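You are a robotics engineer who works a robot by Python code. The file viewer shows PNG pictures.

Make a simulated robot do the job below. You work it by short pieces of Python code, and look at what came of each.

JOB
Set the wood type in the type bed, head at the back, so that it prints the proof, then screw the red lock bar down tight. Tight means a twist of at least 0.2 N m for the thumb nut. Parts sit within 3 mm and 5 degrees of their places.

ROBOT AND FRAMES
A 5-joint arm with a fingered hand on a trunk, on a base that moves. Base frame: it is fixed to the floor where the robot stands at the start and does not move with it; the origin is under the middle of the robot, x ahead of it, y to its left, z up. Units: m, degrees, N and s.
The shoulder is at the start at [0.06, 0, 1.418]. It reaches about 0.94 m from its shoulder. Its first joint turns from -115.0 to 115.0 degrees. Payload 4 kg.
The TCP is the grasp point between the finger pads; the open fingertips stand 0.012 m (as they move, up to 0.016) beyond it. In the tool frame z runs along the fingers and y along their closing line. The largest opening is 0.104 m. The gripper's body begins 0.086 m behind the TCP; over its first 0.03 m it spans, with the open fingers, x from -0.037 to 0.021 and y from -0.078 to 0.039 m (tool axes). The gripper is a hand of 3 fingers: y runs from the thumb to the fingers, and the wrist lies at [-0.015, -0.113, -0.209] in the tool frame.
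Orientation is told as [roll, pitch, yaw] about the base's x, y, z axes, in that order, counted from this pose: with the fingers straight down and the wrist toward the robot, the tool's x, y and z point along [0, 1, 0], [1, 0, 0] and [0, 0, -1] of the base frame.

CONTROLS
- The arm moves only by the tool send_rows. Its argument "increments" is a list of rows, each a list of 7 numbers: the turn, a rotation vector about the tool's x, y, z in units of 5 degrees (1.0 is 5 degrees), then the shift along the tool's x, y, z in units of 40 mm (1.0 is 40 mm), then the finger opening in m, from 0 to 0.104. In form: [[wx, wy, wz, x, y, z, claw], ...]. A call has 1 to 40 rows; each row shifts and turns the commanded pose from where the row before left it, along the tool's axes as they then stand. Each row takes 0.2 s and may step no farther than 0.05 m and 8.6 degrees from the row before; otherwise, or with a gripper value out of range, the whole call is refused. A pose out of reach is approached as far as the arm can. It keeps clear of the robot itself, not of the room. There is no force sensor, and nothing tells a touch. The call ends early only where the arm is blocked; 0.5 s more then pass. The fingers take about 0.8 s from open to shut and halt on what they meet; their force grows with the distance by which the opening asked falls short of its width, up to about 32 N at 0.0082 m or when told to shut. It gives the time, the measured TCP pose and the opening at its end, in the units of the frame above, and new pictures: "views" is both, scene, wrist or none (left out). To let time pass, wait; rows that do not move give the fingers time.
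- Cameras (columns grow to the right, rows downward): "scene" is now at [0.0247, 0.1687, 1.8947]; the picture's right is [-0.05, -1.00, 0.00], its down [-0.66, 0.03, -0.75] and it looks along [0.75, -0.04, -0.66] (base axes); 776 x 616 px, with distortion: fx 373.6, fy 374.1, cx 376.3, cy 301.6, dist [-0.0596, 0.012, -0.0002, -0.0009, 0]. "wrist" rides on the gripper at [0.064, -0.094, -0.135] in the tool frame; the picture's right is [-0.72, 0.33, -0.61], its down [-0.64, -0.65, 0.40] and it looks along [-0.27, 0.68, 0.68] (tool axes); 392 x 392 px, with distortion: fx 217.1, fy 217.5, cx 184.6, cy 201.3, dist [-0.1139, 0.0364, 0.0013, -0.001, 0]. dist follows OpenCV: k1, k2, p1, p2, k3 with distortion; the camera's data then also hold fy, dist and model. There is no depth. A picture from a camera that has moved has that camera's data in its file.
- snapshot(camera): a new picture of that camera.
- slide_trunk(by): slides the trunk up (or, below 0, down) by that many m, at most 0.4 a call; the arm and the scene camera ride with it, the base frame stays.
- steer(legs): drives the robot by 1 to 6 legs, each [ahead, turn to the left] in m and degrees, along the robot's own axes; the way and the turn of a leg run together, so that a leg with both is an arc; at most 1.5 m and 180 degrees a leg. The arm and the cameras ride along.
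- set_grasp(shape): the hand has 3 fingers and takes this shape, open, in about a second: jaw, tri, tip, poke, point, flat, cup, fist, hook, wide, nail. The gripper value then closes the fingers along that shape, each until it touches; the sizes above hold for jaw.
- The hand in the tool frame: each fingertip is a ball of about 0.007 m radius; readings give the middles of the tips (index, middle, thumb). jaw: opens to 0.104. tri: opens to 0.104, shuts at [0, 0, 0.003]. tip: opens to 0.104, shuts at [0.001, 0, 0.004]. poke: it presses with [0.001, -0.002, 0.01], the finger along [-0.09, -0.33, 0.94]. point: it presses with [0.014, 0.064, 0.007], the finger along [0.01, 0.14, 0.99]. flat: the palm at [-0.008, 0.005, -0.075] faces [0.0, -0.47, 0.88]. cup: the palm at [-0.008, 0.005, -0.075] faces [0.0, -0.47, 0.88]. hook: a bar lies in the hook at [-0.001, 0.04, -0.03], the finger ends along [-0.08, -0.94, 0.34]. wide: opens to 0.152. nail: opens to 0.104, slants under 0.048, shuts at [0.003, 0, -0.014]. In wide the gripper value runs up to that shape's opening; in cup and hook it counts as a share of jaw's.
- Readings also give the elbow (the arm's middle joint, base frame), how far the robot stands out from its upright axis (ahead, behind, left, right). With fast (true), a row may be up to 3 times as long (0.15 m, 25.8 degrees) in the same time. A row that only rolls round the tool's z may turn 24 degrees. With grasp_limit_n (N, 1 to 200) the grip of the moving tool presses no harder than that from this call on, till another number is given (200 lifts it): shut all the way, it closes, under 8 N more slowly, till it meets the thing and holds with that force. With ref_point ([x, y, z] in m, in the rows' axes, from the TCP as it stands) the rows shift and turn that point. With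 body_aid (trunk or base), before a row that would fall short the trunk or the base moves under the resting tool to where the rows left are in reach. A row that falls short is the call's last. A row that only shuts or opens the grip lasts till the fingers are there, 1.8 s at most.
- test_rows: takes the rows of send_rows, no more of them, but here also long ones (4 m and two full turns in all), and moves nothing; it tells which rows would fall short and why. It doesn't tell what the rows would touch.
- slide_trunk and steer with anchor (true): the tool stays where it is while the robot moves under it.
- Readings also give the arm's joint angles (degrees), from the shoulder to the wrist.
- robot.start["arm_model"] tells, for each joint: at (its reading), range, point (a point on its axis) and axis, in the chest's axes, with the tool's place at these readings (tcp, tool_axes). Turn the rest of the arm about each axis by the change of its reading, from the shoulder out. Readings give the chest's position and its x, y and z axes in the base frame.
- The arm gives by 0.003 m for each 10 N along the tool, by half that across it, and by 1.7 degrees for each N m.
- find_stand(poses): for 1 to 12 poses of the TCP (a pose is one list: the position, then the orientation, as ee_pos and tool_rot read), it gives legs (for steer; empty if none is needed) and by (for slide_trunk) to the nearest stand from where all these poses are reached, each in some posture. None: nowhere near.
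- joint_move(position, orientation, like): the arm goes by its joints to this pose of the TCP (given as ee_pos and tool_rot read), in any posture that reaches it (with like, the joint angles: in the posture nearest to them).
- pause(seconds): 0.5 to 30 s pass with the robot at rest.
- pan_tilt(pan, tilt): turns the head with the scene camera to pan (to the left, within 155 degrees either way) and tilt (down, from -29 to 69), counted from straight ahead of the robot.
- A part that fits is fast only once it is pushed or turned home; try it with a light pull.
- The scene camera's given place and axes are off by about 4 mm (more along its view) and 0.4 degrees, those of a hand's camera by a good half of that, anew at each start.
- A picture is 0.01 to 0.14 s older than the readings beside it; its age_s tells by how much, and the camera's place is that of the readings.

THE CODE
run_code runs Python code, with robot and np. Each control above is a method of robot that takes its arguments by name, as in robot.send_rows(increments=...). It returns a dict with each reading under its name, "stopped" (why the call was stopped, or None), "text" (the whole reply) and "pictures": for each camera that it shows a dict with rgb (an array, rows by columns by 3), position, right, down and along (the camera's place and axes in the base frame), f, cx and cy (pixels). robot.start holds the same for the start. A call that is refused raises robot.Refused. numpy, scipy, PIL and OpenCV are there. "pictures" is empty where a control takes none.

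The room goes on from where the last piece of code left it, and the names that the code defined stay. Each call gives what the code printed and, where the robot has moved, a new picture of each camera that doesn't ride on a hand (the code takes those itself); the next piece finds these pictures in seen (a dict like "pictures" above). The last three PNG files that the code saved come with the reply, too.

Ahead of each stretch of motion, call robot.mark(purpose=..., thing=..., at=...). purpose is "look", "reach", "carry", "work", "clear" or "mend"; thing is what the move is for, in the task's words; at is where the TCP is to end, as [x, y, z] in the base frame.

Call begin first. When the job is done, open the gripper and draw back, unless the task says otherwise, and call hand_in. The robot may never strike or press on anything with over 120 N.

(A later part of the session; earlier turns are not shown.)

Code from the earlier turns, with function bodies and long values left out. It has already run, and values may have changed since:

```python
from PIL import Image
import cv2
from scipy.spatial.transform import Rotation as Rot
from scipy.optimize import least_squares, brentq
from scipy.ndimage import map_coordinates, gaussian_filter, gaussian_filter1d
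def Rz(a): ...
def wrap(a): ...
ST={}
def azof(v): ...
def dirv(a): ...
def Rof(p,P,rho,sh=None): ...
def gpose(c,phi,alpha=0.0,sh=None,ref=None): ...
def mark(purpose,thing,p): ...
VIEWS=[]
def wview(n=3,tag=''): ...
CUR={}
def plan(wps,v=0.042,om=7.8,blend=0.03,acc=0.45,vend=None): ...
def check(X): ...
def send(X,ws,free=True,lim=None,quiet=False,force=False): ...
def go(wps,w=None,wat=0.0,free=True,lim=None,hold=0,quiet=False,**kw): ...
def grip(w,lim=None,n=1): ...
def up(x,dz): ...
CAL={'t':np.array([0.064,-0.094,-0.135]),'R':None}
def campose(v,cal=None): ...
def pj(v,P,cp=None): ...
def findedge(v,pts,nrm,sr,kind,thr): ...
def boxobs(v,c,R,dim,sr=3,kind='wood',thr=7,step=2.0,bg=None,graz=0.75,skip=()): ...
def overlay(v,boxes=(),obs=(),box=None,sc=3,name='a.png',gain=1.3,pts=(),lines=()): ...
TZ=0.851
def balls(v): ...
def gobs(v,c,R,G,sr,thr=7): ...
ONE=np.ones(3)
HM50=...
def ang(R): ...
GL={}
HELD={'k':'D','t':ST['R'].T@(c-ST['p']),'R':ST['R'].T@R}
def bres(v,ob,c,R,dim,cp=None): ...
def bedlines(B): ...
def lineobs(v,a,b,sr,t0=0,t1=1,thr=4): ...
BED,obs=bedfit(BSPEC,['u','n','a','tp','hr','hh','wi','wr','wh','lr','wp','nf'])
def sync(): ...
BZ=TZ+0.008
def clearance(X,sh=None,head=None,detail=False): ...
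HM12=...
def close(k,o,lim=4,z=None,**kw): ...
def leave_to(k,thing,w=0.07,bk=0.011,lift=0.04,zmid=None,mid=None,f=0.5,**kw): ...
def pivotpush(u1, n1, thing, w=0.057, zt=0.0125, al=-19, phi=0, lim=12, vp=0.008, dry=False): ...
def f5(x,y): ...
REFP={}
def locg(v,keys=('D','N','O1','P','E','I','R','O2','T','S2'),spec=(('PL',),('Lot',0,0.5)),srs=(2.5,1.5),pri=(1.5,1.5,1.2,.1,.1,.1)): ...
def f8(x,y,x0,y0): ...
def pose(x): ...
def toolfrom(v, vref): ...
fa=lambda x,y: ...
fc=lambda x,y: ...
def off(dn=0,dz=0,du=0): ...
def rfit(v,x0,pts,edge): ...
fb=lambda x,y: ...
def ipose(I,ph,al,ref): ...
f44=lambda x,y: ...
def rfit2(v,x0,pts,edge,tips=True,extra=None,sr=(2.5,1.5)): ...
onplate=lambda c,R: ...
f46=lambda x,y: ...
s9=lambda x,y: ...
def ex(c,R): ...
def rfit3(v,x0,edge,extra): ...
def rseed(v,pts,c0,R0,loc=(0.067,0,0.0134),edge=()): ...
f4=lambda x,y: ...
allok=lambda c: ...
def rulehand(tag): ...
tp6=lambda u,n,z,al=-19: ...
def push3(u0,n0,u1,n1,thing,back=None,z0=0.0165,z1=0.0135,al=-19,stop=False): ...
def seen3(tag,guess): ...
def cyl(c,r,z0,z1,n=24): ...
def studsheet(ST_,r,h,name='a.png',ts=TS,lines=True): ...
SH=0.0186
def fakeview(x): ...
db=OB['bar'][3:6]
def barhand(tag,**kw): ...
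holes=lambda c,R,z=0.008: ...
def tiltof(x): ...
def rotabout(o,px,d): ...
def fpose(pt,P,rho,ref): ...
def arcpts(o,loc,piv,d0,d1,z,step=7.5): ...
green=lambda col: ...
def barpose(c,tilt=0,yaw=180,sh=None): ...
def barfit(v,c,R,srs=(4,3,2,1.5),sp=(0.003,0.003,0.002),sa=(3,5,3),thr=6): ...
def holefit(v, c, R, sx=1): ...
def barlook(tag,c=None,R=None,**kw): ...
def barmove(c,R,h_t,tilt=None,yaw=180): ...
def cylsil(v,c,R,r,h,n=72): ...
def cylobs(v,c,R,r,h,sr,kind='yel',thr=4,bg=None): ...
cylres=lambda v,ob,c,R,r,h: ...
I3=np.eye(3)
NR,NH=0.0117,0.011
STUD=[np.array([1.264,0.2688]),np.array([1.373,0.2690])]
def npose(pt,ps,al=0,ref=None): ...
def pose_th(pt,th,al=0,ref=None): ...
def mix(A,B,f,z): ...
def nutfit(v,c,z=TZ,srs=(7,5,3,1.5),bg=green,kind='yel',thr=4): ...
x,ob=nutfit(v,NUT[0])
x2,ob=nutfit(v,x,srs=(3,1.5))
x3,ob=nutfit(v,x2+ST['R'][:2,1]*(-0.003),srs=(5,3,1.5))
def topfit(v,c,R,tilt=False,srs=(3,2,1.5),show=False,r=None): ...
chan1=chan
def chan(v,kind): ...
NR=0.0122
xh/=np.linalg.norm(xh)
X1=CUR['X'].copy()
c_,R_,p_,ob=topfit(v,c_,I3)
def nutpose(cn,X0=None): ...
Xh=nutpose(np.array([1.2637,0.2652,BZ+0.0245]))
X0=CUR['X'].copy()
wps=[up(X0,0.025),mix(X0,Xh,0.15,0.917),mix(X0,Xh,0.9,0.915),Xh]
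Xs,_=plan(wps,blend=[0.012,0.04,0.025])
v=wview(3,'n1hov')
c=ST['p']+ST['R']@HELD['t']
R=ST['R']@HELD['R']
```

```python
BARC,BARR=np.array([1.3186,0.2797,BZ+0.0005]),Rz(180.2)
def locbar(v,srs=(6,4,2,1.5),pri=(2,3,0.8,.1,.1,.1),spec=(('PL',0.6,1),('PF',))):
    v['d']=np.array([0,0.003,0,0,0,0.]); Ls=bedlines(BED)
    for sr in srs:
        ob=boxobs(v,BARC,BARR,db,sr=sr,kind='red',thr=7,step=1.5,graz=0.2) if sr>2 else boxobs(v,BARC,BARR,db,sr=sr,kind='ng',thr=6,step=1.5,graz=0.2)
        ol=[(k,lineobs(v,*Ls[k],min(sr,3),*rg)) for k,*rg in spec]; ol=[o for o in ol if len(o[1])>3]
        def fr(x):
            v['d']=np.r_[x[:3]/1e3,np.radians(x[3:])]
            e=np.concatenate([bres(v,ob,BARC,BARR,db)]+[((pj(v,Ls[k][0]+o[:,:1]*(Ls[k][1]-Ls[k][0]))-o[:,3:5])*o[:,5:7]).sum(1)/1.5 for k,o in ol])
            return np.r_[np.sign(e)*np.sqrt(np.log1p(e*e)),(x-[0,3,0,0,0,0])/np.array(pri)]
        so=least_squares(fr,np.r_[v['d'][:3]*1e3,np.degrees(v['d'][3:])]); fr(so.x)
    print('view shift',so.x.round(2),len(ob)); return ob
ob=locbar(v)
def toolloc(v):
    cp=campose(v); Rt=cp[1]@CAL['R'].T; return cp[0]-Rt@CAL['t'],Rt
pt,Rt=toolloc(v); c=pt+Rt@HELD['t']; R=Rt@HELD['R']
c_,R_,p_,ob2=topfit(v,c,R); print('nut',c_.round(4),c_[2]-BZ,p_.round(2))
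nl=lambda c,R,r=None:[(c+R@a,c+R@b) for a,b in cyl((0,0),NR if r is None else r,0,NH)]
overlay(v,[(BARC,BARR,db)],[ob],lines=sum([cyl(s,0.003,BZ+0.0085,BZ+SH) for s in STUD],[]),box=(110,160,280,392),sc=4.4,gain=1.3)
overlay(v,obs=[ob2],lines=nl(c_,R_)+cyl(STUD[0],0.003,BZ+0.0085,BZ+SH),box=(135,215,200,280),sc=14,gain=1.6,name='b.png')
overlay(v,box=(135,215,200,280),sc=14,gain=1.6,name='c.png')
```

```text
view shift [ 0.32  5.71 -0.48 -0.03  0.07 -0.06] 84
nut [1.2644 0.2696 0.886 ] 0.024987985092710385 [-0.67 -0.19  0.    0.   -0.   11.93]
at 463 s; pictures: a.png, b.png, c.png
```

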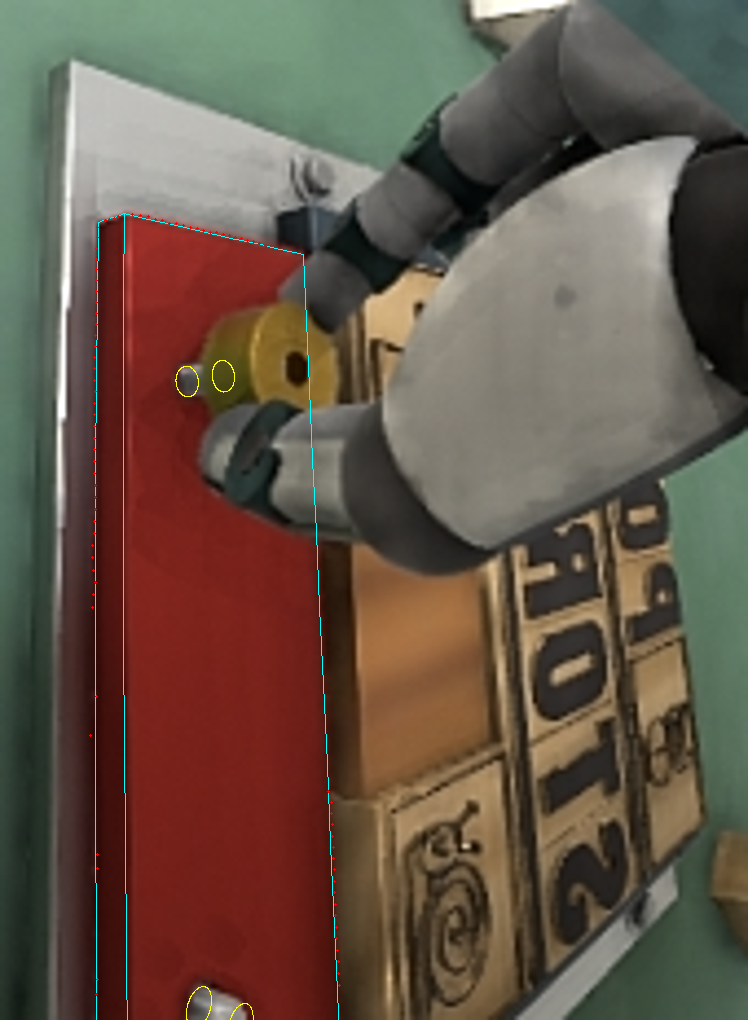

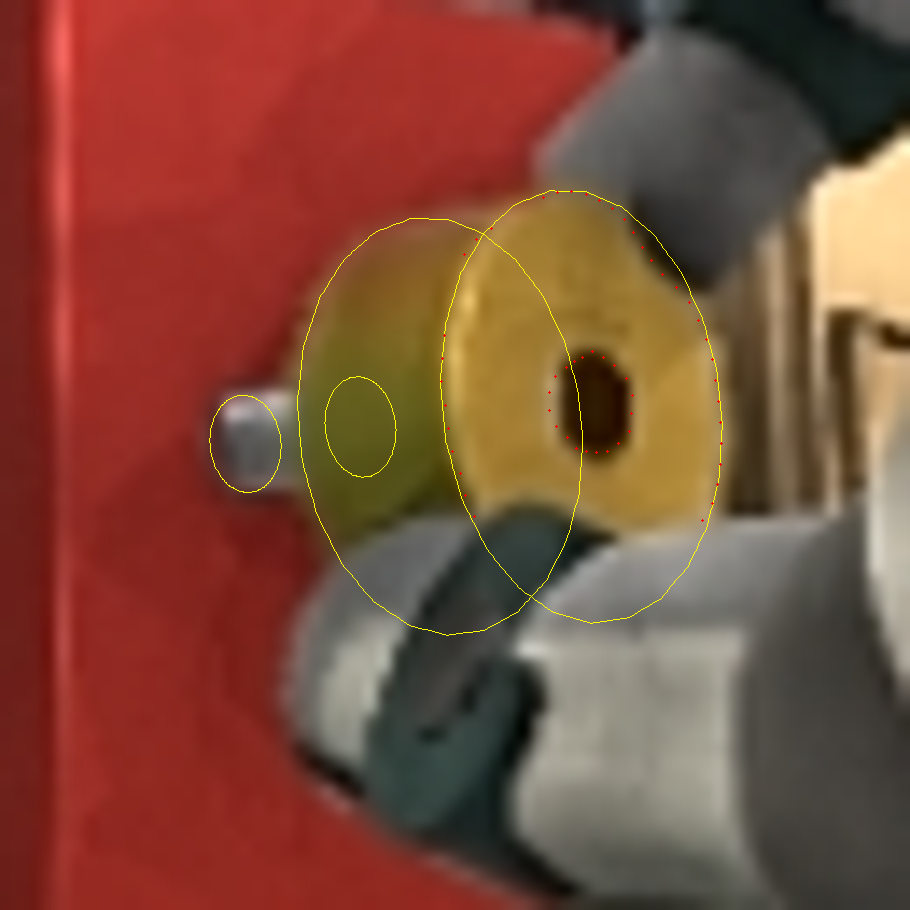

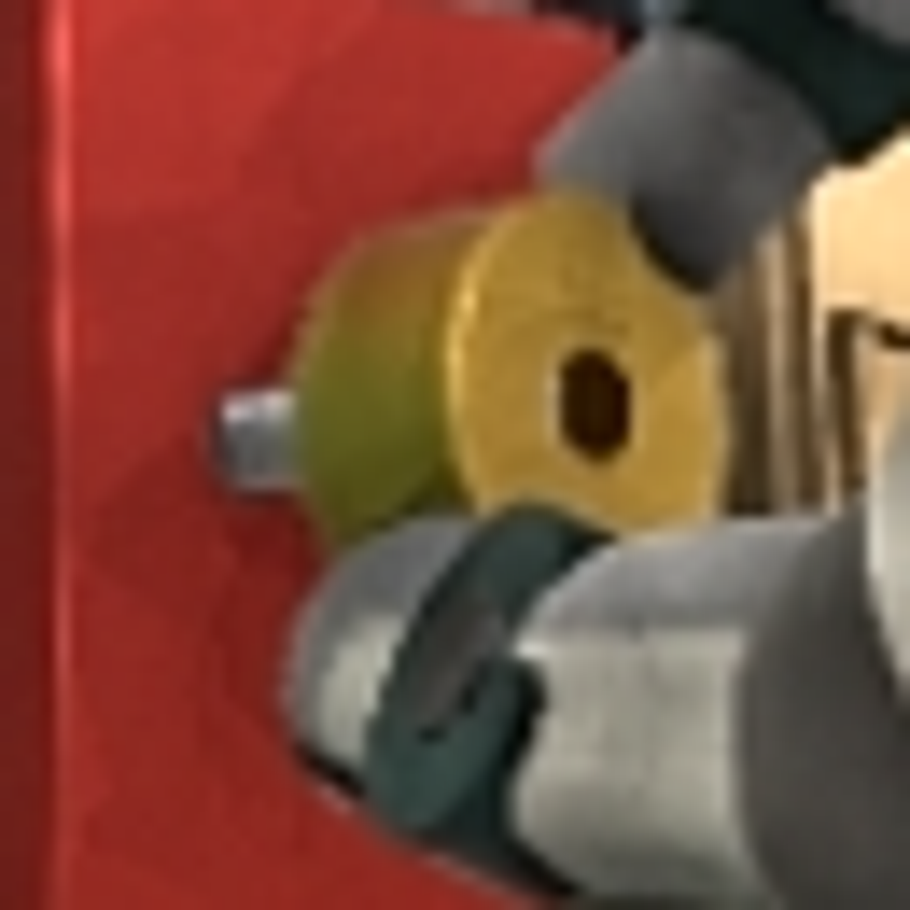

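```python
HELD['t']=Rt.T@(c_-pt)
X1=off(-0.0008,-0.003,-0.0004); X2=up(X1,-0.0055)
Xs=np.array([X1,up(X1,-0.002),up(X1,-0.0038),X2])
rd=send(Xs,[0.0]*4,free=False)
def nutlook(tag,k=0,c=None,R=None,tilt=False,mask=None):
    v=wview(3,tag); v['mask']=HM12 if mask is None else mask; locbar(v); pt,Rt=toolloc(v)
    if c is None: c=pt+Rt@HELD['t']; R=Rt@HELD['R']
    c_,R_,p_,ob2=topfit(v,c,R,tilt=tilt)
    print('nut-stud mm',((c_-np.r_[STUD[k],BZ+SH])*1e3).round(1),'tilt',ang(R_)[1:].round(1),'fit',p_.round(1),len(ob2),'tips',[((pt+Rt@v['tips'][i]-np.r_[STUD[k],BZ+0.0085])*1e3).round(1) for i in (0,2)],v['tips'][[0,2]].tolist())
    x,y=pj(v,np.r_[STUD[k],BZ+SH])[0]; box=(x-30,y-32,x+36,y+34)
    a=overlay(v,obs=[ob2],lines=nl(c_,R_)+cyl(STUD[k],0.003,BZ+0.0085,BZ+SH),box=box,sc=9,gain=1.6,name=None); b=overlay(v,box=box,sc=9,gain=1.6,name=None)
    o=Image.new('RGB',(a.width*2,a.height)); o.paste(a,(0,0)); o.paste(b,(a.width,0)); o.save('a.png')
    return v,c_,R_
v,c_,R_=nutlook('n1a')
```

```text
t 464.3 rows 4 err mm [-0.2  1.8 -0.1] deg [-0.3  0.2 -0. ] w 0.0199  
view shift [ 0.14  5.35 -0.7  -0.05  0.05 -0.02] 71
nut-stud mm [-0.6  2.5 -3. ] tilt [-0.3  0.4] fit [ 0.4  0.7  0.  -0.  -0.  11.9] 52 tips [array([-14. ,  12.6,  14.4]), array([13.8, -6.4, 16.1])] [[-0.0001, 0.0171, 0.004], [-0.0012, -0.0166, 0.0025]]
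at 464 s; pictures: scene, a.png
```

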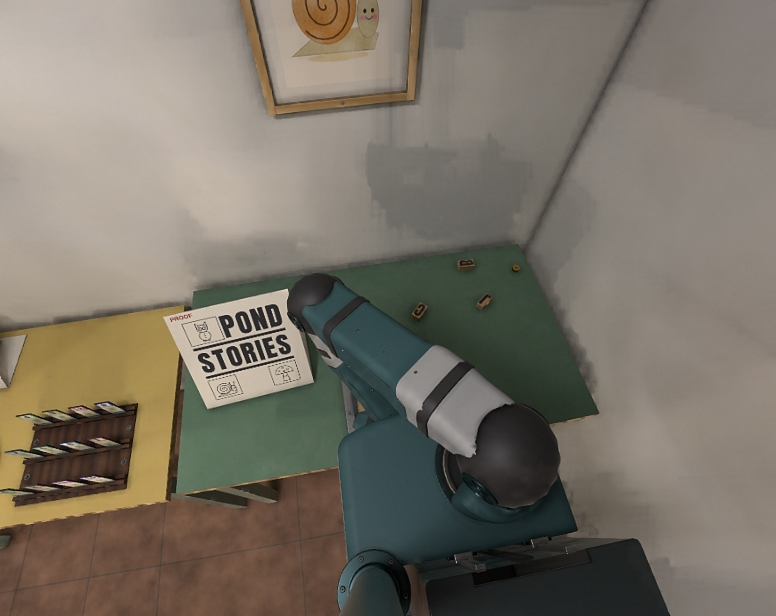

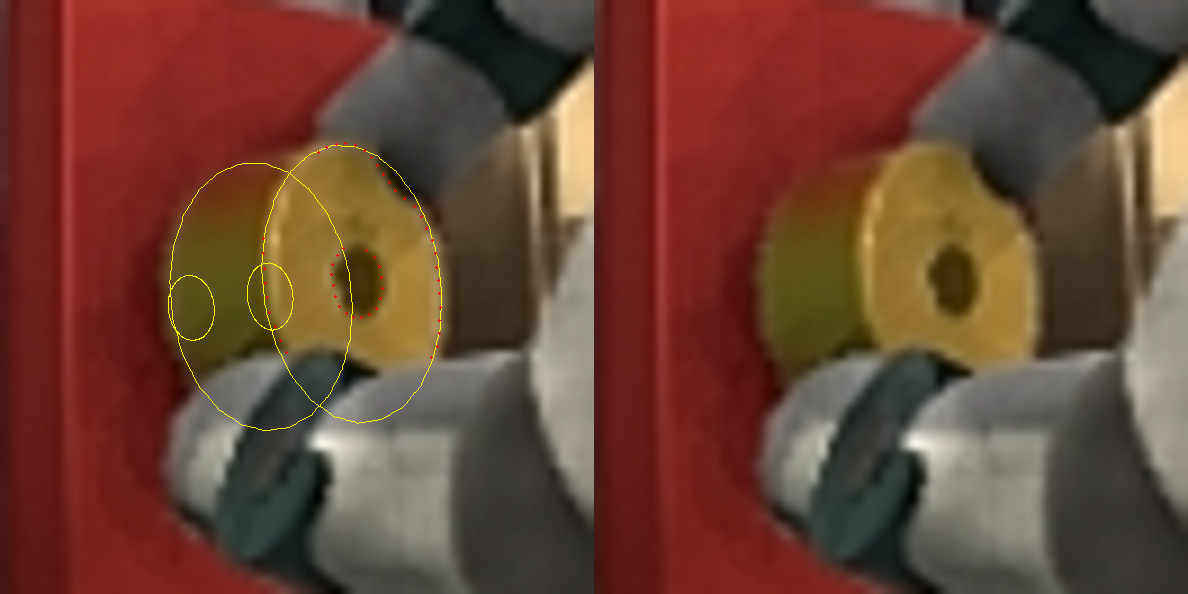

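```python
print(list(REFP.keys()))
def locall(v,keys=('O2','T','S1','R','P'),srs=(3,2,1.5),pri=(3,5,3,.15,.15,.15),spec=(('PL',0.6,1),('PF',),('PR',0,0.5)),bar=True,d0=None):
    v['d']=np.array([0,0.004,0,0,0,0.]) if d0 is None else d0.copy(); Ls=bedlines(BED)
    for sr in srs:
        ob=boxobs(v,BARC,BARR,db,sr=sr,kind='ng',thr=6,step=1.5,graz=0.2)
        og=[(k,gobs(v,*REFP[k],GL[k],min(sr,2.5))) for k in keys if k in REFP]; og=[o for o in og if len(o[1])]
        ol=[(k,lineobs(v,*Ls[k],min(sr,3),*rg)) for k,*rg in spec]; ol=[o for o in ol if len(o[1])>3]
        def fr(x):
            v['d']=np.r_[x[:3]/1e3,np.radians(x[3:])]
            e=np.concatenate([bres(v,ob,BARC,BARR,db)*(1 if bar else 0)]+[bres(v,o,*REFP[k],ONE)/1.5 for k,o in og]+[((pj(v,Ls[k][0]+o[:,:1]*(Ls[k][1]-Ls[k][0]))-o[:,3:5])*o[:,5:7]).sum(1)/1.5 for k,o in ol])
            return np.r_[np.sign(e)*np.sqrt(np.log1p(e*e)),(x-[0,3,0,0,0,0])/np.array(pri)]
        so=least_squares(fr,np.r_[v['d'][:3]*1e3,np.degrees(v['d'][3:])]); fr(so.x)
    print('view shift',so.x.round(2),'sd',np.sqrt(np.diag(np.linalg.inv(so.jac.T@so.jac))).round(2),len(ob),[(k,len(o)) for k,o in og+ol]); return [ob]+[o for k,o in og+ol]
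for vv in (VIEWS[-2],v):
    obs=locall(vv,d0=vv['d']); pt,Rt=toolloc(vv); c2,R2,p_,_=topfit(vv,pt+Rt@HELD['t'],Rt@HELD['R']); print(vv['tag'],((c2-np.r_[STUD[0],BZ+SH])*1e3).round(1))
overlay(v,[(BARC,BARR,db)],obs,lines=sum([cyl(s,0.003,BZ+0.0085,BZ+SH) for s in STUD],[])+list(bedlines(BED).values()),box=(110,160,290,392),sc=4.4,gain=1.3)
```

```text
['D', 'N', 'O1', 'P', 'S2', 'E', 'I', 'R', 'O2', 'T']
view shift [ 0.59  5.36  0.09 -0.03  0.07 -0.05] sd [0.53 0.25 0.53 0.1  0.11 0.09] 85 [('O2', 186), ('T', 120), ('R', 81), ('P', 103), ('PL', 28), ('PF', 42), ('PR', 17)]
n1hov [0.7 0.4 7. ]
view shift [ 0.5   4.18  0.42  0.02  0.04 -0.09] sd [0.52 0.25 0.53 0.1  0.11 0.09] 72 [('O2', 187), ('T', 102), ('R', 135), ('P', 102), ('PL', 26), ('PF', 41), ('PR', 15)]
n1a [-0.1  1.5 -1.7]
at 464 s; pictures: a.png
```

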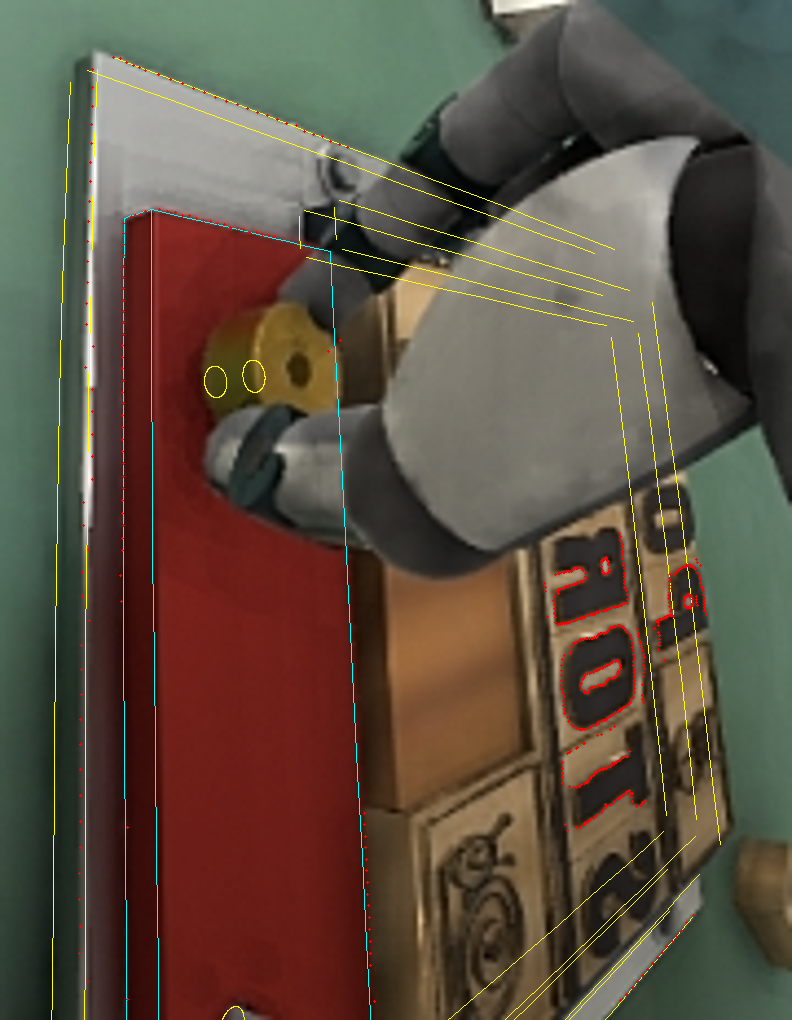

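```python
def nutlook(tag,k=0,c=None,R=None,tilt=False,mask=None,keys=('O2','T','R','P','I','E','S2','D','N','O1'),onaxis=True):
    v=wview(3,tag); v['mask']=HM12 if mask is None else mask; locbar(v); locall(v,keys=keys,d0=v['d'],srs=(2,1.5)); pt,Rt=toolloc(v)
    if c is None: c=pt+Rt@HELD['t']; R=Rt@HELD['R']
    c_,R_,p_,ob2=topfit(v,c,R,tilt=tilt)
    T=c_+R_[:,2]*NH; cp=campose(v)[0]; d=(T-cp)/np.linalg.norm(T-cp); s=((STUD[k]-T[:2])@d[:2])/(d[:2]@d[:2]); Tq=T+s*d
    print('nut-stud mm',((c_-np.r_[STUD[k],BZ+SH])*1e3).round(1),'| on axis: gap to bar %.1f, aside'%((Tq[2]-NH-BZ-0.0085)*1e3),((Tq[:2]-STUD[k])*1e3).round(1),'tilt',ang(R_)[1:].round(1),'fit',p_.round(1),len(ob2))
    print('tips',[((pt+Rt@v['tips'][i]-np.r_[STUD[k],BZ+0.0085])*1e3).round(1) for i in (0,2)],v['tips'][[0,2]].tolist())
    x,y=pj(v,np.r_[STUD[k],BZ+SH])[0]; box=(round(x)-30,round(y)-32,round(x)+36,round(y)+34)
    a=overlay(v,obs=[ob2],lines=nl(c_,R_)+cyl(STUD[k],0.003,BZ+0.0085,BZ+SH),box=box,sc=9,gain=1.6,name=None); b=overlay(v,box=box,sc=9,gain=1.6,name=None)
    o=Image.new('RGB',(a.width*2,a.height)); o.paste(a,(0,0)); o.paste(b,(a.width,0)); o.save('a.png')
    return v,c_,R_
mark('work','thumb nut',off(0,-0.002))
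X1=off(-0.0007,-0.0022)
rd=send(np.array([(CUR['X']+X1)/2,X1]),[0.0]*2,free=False)
v,c_,R_=nutlook('n1b',keys=('O2','T','R','P'))
```

```text
t 465.0 rows 2 err mm [-1.5  0.3  1.5] deg [-0.3  0.2  0.1] w 0.0199  
view shift [ 1.26  5.66 -0.85 -0.06  0.05 -0.05] 83
view shift [ 1.48  4.87 -0.66  0.11  0.02  0.  ] sd [0.52 0.24 0.52 0.1  0.11 0.09] 84 [('O2', 187), ('T', 112), ('R', 142), ('P', 98), ('PL', 25), ('PF', 41), ('PR', 14)]
nut-stud mm [-0.5  0.6 -3.2] | on axis: gap to bar 7.5, aside [-0.3 -0. ] tilt [-0.2  0.3] fit [ 0.4  1.1  0.   0.  -0.  12.2] 47
tips [array([-14. ,  10.2,  14.2]), array([13.9, -8.7, 15.9])] [[-0.0001, 0.0171, 0.004], [-0.0012, -0.0166, 0.0025]]
at 465 s; pictures: scene, a.png
```

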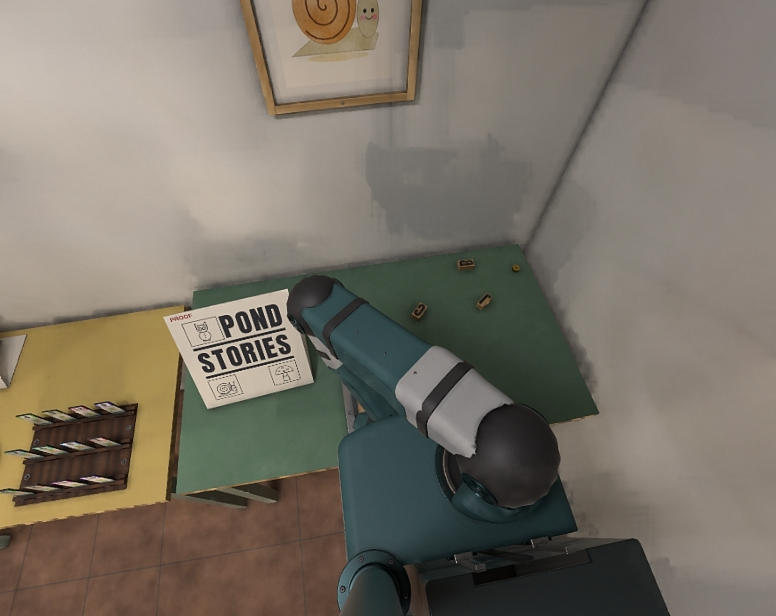

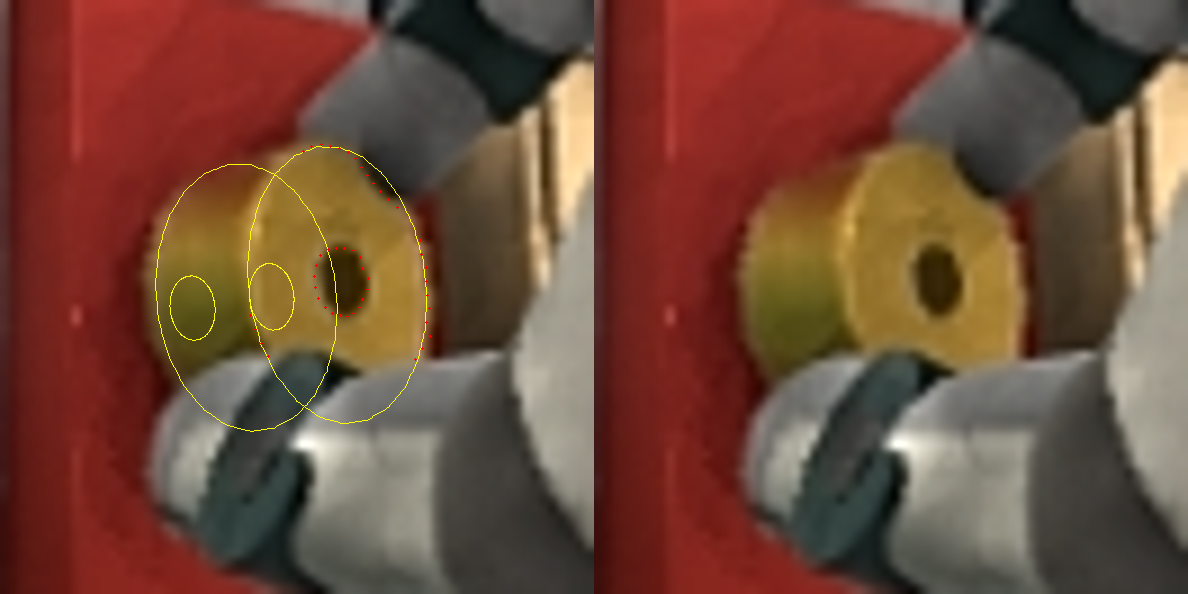

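```python
RN=np.array([0.0,0.0,0.0035])
def curps(ref=RN):
    pt=CUR['p']+CUR['R']@ref; return pt,wrap(azof(CUR['R'][:,1])-azof(np.r_[pt[:2],0]-ST['sh'])),-np.degrees(np.arcsin(CUR['R'][2,1]))
def stroke(pt0,pt1,ps0,ps1,al0=0,al1=None,n=8,ref=RN):
    al1=al0 if al1 is None else al1
    return [npose(pt0+(pt1-pt0)*f,ps0+(ps1-ps0)*f,al0+(al1-al0)*f,ref)[0] for f in np.linspace(0,1,n+1)[1:]]
pt,ps,al=curps(); print(pt,ps,al)
wp=stroke(pt,pt+[0.0005,0,-0.001],ps,ps-25,al)
rd=go(wp,om=5,blend=0.0005,free=False)
v,c_,R_=nutlook('n1c',keys=('O2','T','R','P','I','E'),c=np.r_[STUD[0],BZ+0.016],R=I3,tilt=True)
overlay(v,sc=2.5,name='b.png')
```

```text
[1.2639 0.2636 0.8831] 19.23460548715707 -0.01595786117254834
t 467.0 rows 9 err mm [-0.9  0.9  0.6] deg [-0.1  0.2  0.2] w 0.0175  
view shift [ 0.88  4.84 -0.98 -0.05  0.02 -0.03] 140
view shift [ 0.78  4.45 -1.11  0.09  0.04 -0.16] sd [0.52 0.34 0.47 0.12 0.12 0.09] 140 [('O2', 31), ('T', 85), ('PL', 39), ('PF', 44), ('PR', 8)]
nut-stud mm [ 0.6 -2.5 -2.6] | on axis: gap to bar 5.1, aside [ 0.2 -0. ] tilt [-2.6 -2.8] fit [ 0.1 -2.  -0.  -2.6 -2.8 12.2] 19
tips [array([-8. , 15.7, 11.9]), array([  9.2, -14.6,  12.9])] [[-0.0002, 0.0175, 0.0038], [-0.0002, -0.0173, 0.0028]]
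at 467 s; pictures: scene, a.png, b.png
```

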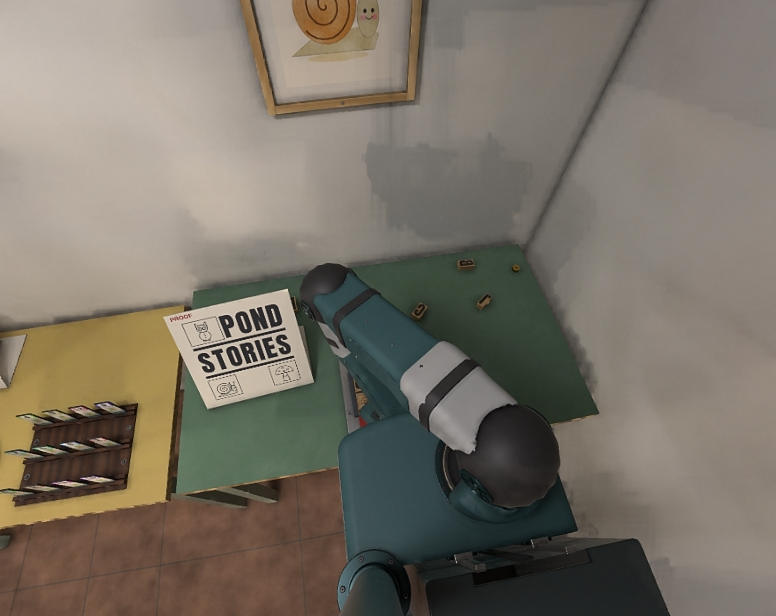

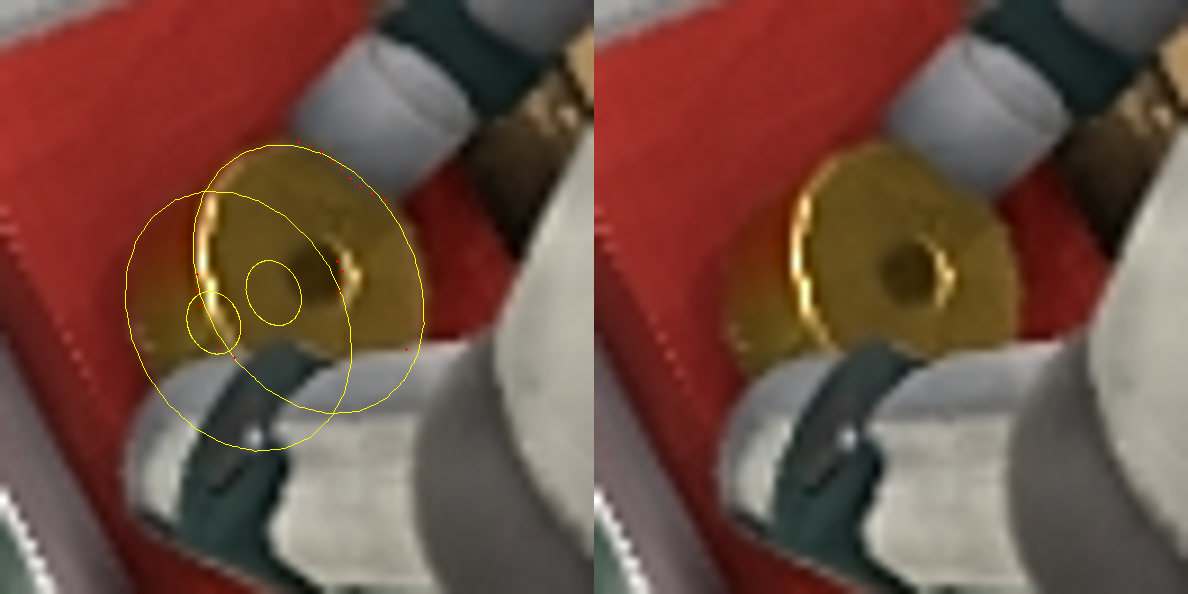

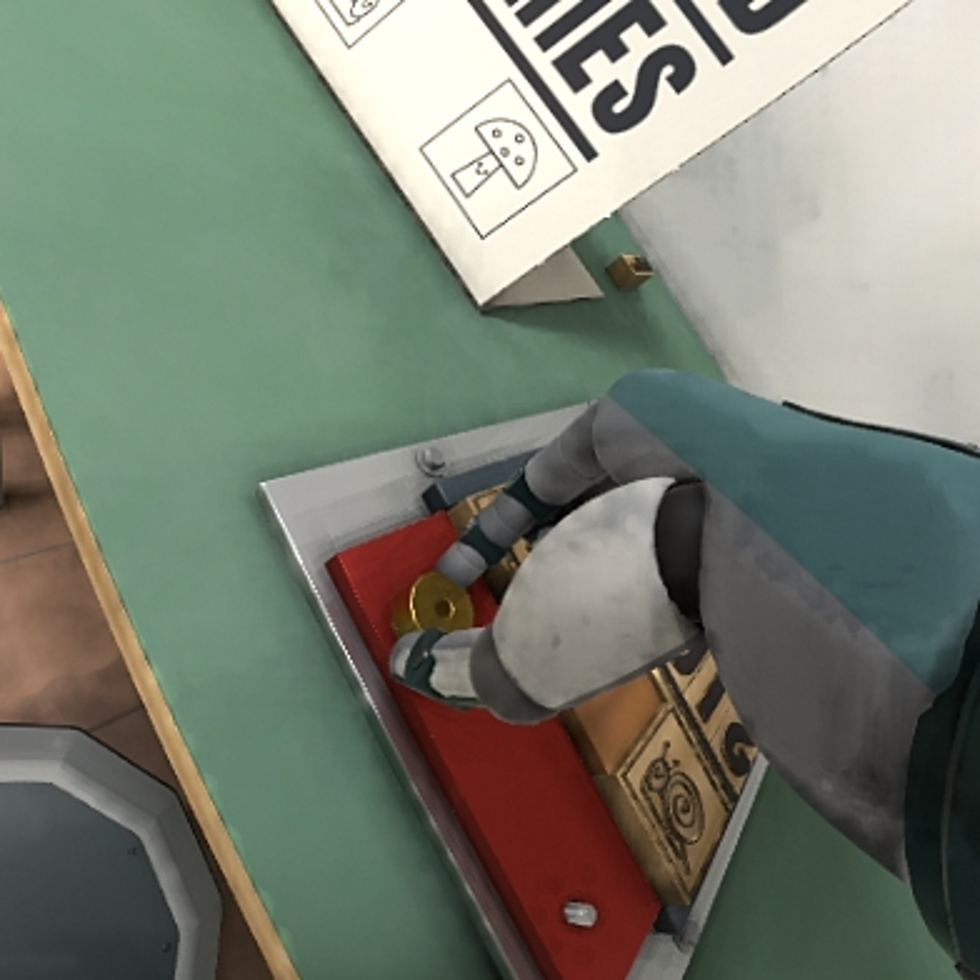

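```python
pt,ps,al=curps(); print(pt,ps,al)
wp=stroke(pt,pt+[0.0,0,-0.001],ps,-42,al)
rd=go(wp,om=6.5,blend=0.0005,free=False)
def gradmag(v):
    if 'gm' not in v:
        f=v['rgbf'].astype(np.float32); f=np.log(f+25)
        v['gm']=[(cv2.Sobel(cv2.GaussianBlur(f[...,k],(0,0),0.6),cv2.CV_32F,1,0)/8,cv2.Sobel(cv2.GaussianBlur(f[...,k],(0,0),0.6),cv2.CV_32F,0,1)/8) for k in range(3)]
    return v['gm']
def nutscore(v,c,R=I3):
    t=np.linspace(0,2*np.pi,72,endpoint=False); U=np.c_[np.cos(t),np.sin(t),0*t]; S=[]
    for r_,w_,step in ((NR,1,1),(0.003,0.6,2)):
        uv=pj(v,c+(U*r_+[0,0,NH])@R.T); tg=np.roll(uv,-1,0)-np.roll(uv,1,0); nr=np.c_[tg[:,1],-tg[:,0]]; nr/=np.linalg.norm(nr,axis=1,keepdims=True); S.append(np.c_[uv,nr,np.full(72,w_)][::step])
    s=cylsil(v,c,R,NR,NH); s=s[s[:,2]<0.95]; s=s[np.linspace(0,len(s)-1,50).astype(int)]; S.append(np.c_[s[:,3:7],np.ones(50)]); S=np.concatenate(S)
    g=sum((map_coordinates(gx,[S[:,1],S[:,0]],order=1)*S[:,2]+map_coordinates(gy,[S[:,1],S[:,0]],order=1)*S[:,3])**2 for gx,gy in gradmag(v))
    return (np.minimum(np.sqrt(g),0.25)*S[:,4]).sum()
from scipy.optimize import minimize
def nutaxis(v,k,show=True,name='a.png'):
    gs=np.arange(-2,12,0.25); sc=[nutscore(v,np.r_[STUD[k],BZ+0.0085+g/1e3]) for g in gs]; g0=gs[int(np.argmax(sc))]
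    cp=campose(v)[0]; d=STUD[k]-cp[:2]; d/=np.linalg.norm(d); a=np.array([d[1],-d[0]])
    f=lambda x:-nutscore(v,np.r_[STUD[k]+a*x[1]/1e3,BZ+0.0085+x[0]/1e3])
    x=minimize(f,[g0,0],method='Nelder-Mead',options=dict(initial_simplex=[[g0,0],[g0+.5,0],[g0,.5]],xatol=.05,fatol=1e-3)).x
    c=np.r_[STUD[k]+a*x[1]/1e3,BZ+0.0085+x[0]/1e3]; print('%s gap %.1f aside %.1f score %.1f'%(v.get('tag'),x[0],x[1],-f(x)))
    if show:
        x_,y_=pj(v,np.r_[STUD[k],BZ+SH])[0]; box=(round(x_)-30,round(y_)-32,round(x_)+36,round(y_)+34)
        A=overlay(v,lines=nl(c,I3)+cyl(c[:2],0.003,c[2]+NH,c[2]+NH),box=box,sc=9,gain=1.7,name=None); B=overlay(v,box=box,sc=9,gain=1.7,name=None)
        o=Image.new('RGB',(A.width*2,A.height)); o.paste(A,(0,0)); o.paste(B,(A.width,0)); o.save(name)
    return x[0]
def nutlook(tag,k=0,mask=None,keys=('O2','T','R','P','I','E','S2','D','N','O1')):
    v=wview(3,tag); v['mask']=HM12 if mask is None else mask; locbar(v)
    ks=[]
    for q in keys:
        x,y=pj(v,REFP[q][0]+[0,0,0.022])[0]
        if 5<x<387 and 5<y<387 and not v['mask'][int(y),int(x)]: ks.append(q)
    locall(v,keys=ks,d0=v['d'],srs=(2,1.5),pri=(2,3,0.8,.12,.12,.12)); pt,Rt=toolloc(v); g=nutaxis(v,k)
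    print('tips',[((pt+Rt@v['tips'][i]-np.r_[STUD[k],BZ+0.0085])*1e3).round(1) for i in (0,2)],v['tips'][[0,2]].tolist())
    return v,g
for vv in VIEWS[-3:]: nutaxis(vv,0,name='b.png')
v,g=nutlook('n1d'); overlay(v,sc=2.5,name='c.png')
```

```text
[1.2644 0.2636 0.8821] -5.76683884289082 -0.0159328844521394
t 469.4 rows 10 err mm [0.2 1.  1.1] deg [-0.  -0.   0.3] w 0.0187  
n1a gap 9.4 aside 0.4 score 25.3
n1b gap 6.8 aside -0.4 score 25.7
n1c gap 5.0 aside 0.4 score 23.4
view shift [-0.27  5.03 -0.69 -0.02 -0.01  0.01] 65
view shift [-0.52  5.44 -0.92 -0.11 -0.05 -0.03] sd [0.4  0.23 0.45 0.08 0.1  0.05] 67 [('P', 61), ('I', 67), ('E', 138), ('S2', 168), ('D', 183), ('N', 178), ('O1', 173), ('PL', 44), ('PF', 35)]
n1d gap 6.4 aside 0.4 score 25.0
tips [array([ 1.4, 17.4, 10.9]), array([ -1.4, -17. ,  12.1])] [[0.0002, 0.0165, 0.0044], [-0.0001, -0.018, 0.0029]]
at 469 s; pictures: scene, b.png, a.png, c.png
```

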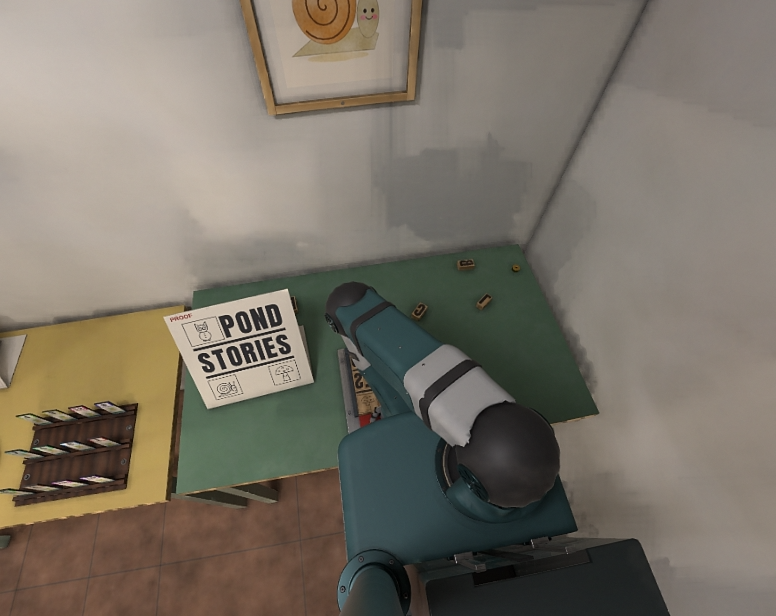

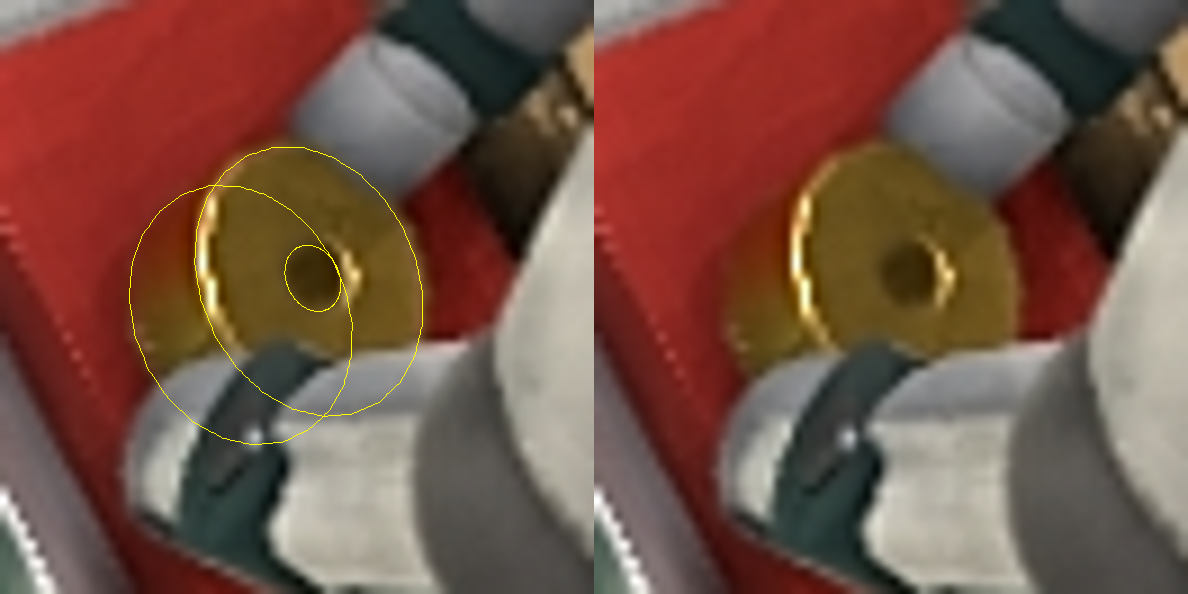

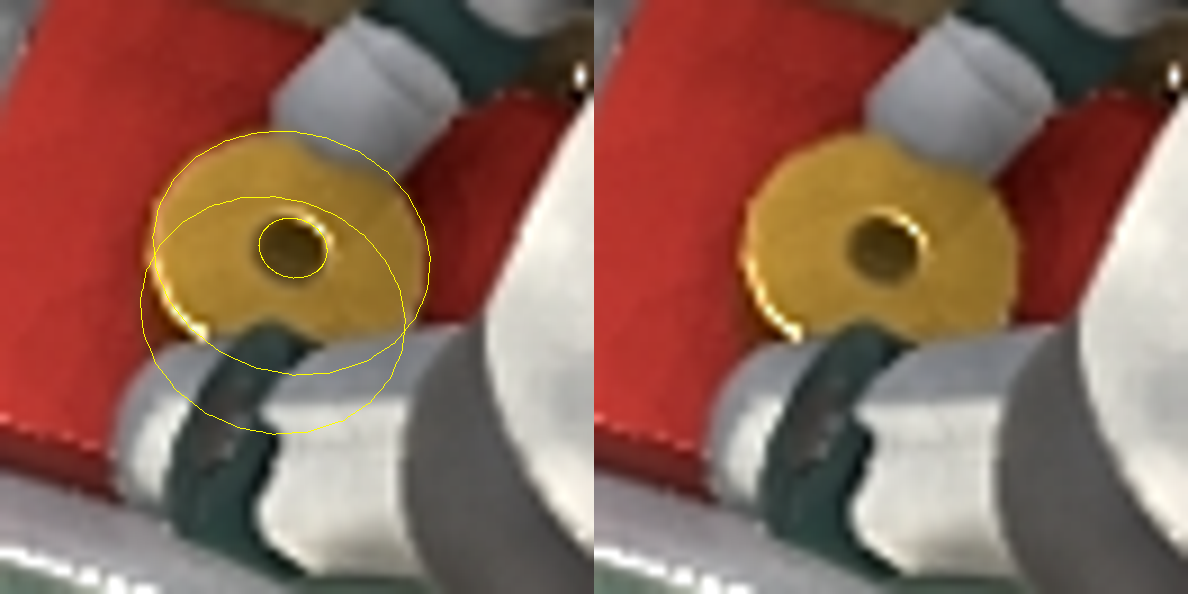

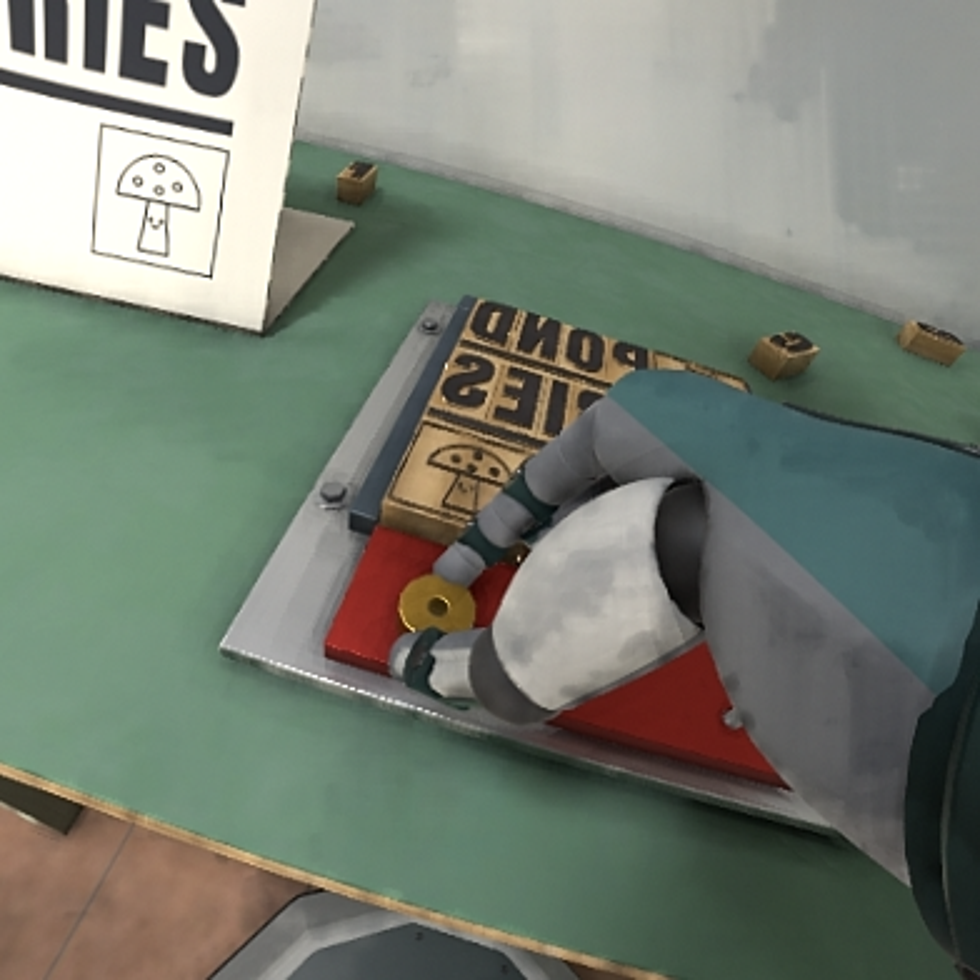

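```python
AXS=np.array([1.2641,0.2641]); ZB=0.8705
pt,ps,al=curps()
TI45=np.array([0.0008,0.029,0.0042]); az0=azof(np.r_[AXS,0]-ST['sh']); PHI=az0-8
def ipos(a,r,z,phi=None,al=3,ref=None):
    """index ball at radius r from the stud, in direction a (ccw from +n), z over the bar"""
    return gpose(np.r_[AXS,ZB+z]+r*dirv(a),PHI if phi is None else phi,al,ref=TI45 if ref is None else ref)[0]
ph0=az0+ps
wp=[ipos(ph0+(PHI-ph0)*f,0.0235,0.0112,ph0+(PHI-ph0)*f,3*f,ref=TI45-[0,0.0055*(1-min(1,3*f)),0]) for f in np.linspace(0,1,7)[1:]]
Xs,idx=plan(wp,om=7.8,blend=0.0005); Xs=np.r_[[CUR['X']]*2,Xs]; ws=[0.034]*4+[0.045]*(len(Xs)-4)
mark('work','thumb nut',Xs[-1])
rd=send(Xs,ws,free=False)
v,g=nutlook('n1e',mask=HM50); overlay(v,sc=2.5,name='c.png')
```

```text
t 472.8 rows 10 err mm [-0.4  0.2  0.4] deg [-0.3  0.   0.1] w 0.0418  
view shift [ 0.44  5.79 -0.73 -0.04  0.04 -0.04] 142
view shift [ 0.41  5.81 -0.7  -0.05  0.04 -0.07] sd [0.43 0.36 0.35 0.11 0.1  0.08] 142 [('PL', 40), ('PF', 39), ('PR', 4)]
n1e gap 4.8 aside 0.1 score 32.0
tips [array([-9.6, 22.5, 12.8]), array([ 16.2, -30.2,  16.3])] [[-0.0003, 0.0289, 0.003], [0.001, -0.0299, 0.0029]]
at 473 s; pictures: scene, a.png, c.png
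```

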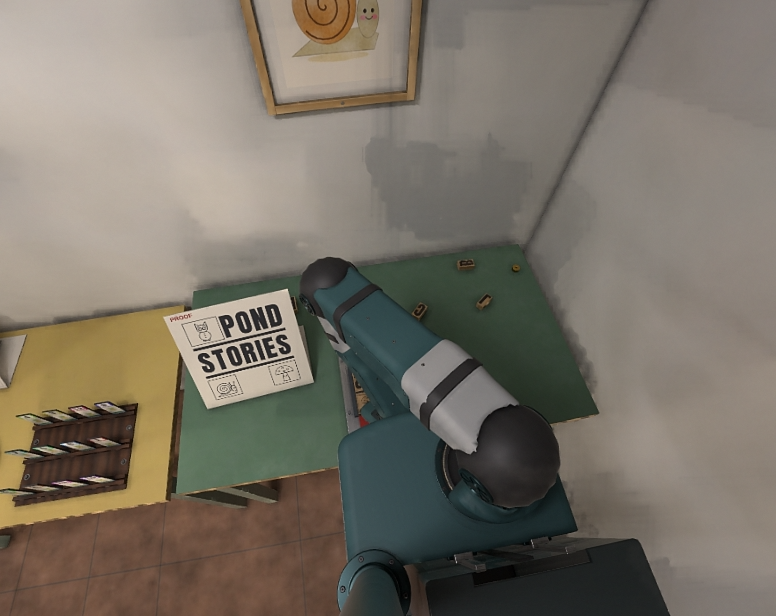

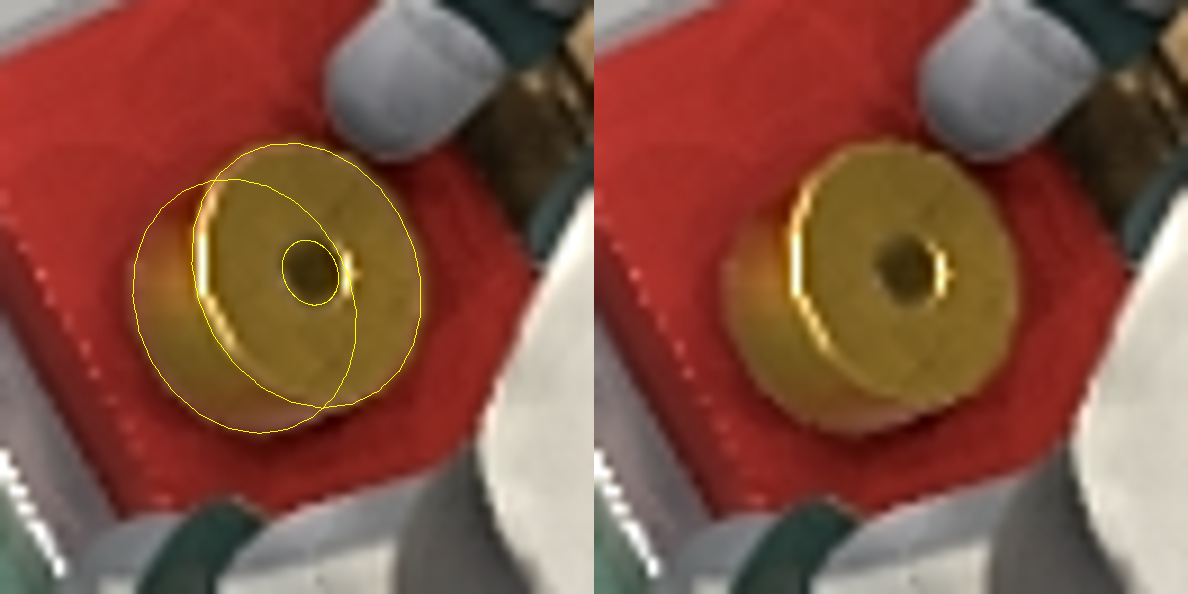

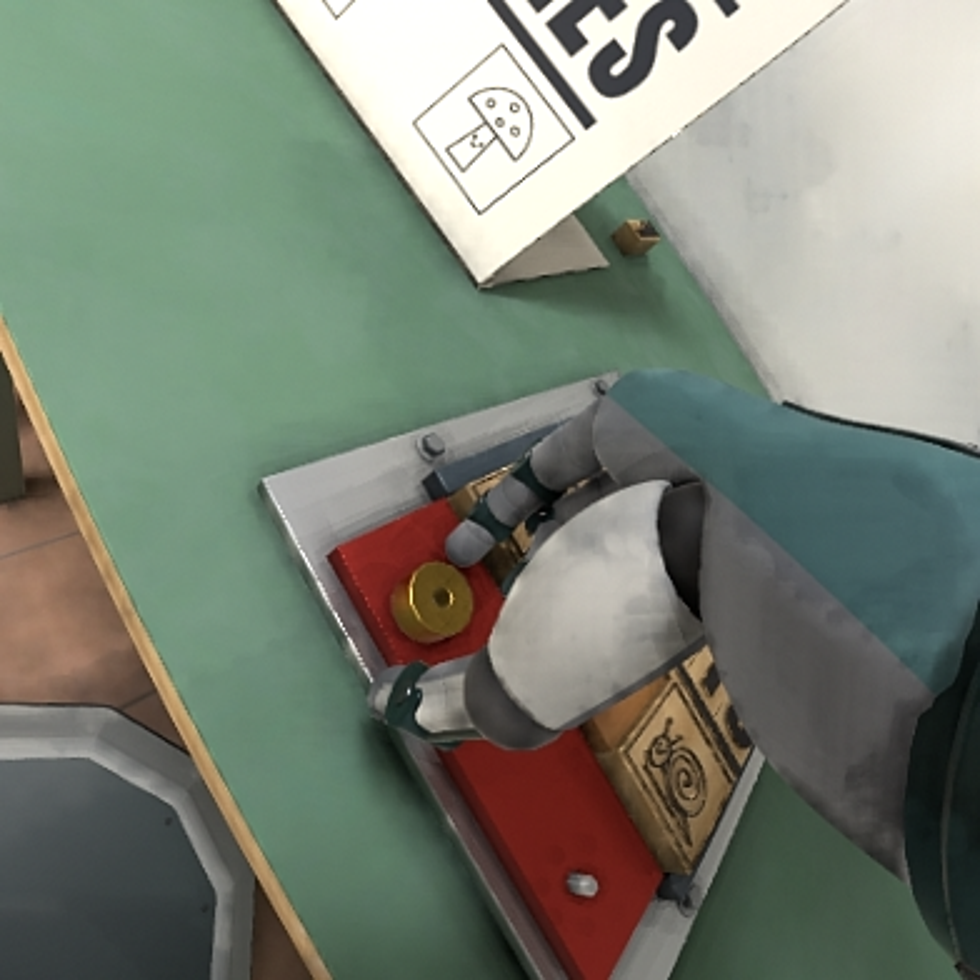

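```python
AXS=AXS-[0.0006,0.0011]; ZB-=0.001; TI45=np.array([0.0003,0.029,0.0036])
def orbit(a0,turns,r=0.0157,z0=0.010,z1=None,n=12,lead=1,rx=None):
    z1=z0 if z1 is None else z1; N=int(round(turns*n)); Xs=[]; rx=r-0.0008 if rx is None else rx
    if lead: Xs.append(ipos(a0,0.0185,z0))
    for i in range(1,N+1):
        a=a0-360*i/n; rr=r+(rx-r)*np.sin(np.radians(a-PHI))**2
        Xs.append(ipos(a,rr,z0+(z1-z0)*i/N))
    return np.array(Xs),a0-360*N/n
Xs,AN=orbit(PHI,1)
rd=send(Xs,[0.045]*len(Xs),free=False)
v,g=nutlook('n1f',mask=HM50)
```

```text
t 475.9 rows 13 err mm [-1.8  1.2  0.5] deg [0.1 0.4 0.1] w 0.0467  
view shift [ 1.46  4.47 -1.13 -0.07  0.05 -0.07] 140
view shift [ 1.46  4.54 -1.07 -0.09  0.06 -0.09] sd [0.45 0.36 0.34 0.11 0.1  0.08] 140 [('PL', 37), ('PF', 39)]
n1f gap 4.4 aside 0.1 score 31.9
tips [array([-9.6, 16.2,  8.3]), array([ 18.4, -38.9,  12.9])] [[0.0004, 0.032, 0.0045], [0.001, -0.0299, 0.0029]]
at 476 s; pictures: scene, a.png
```

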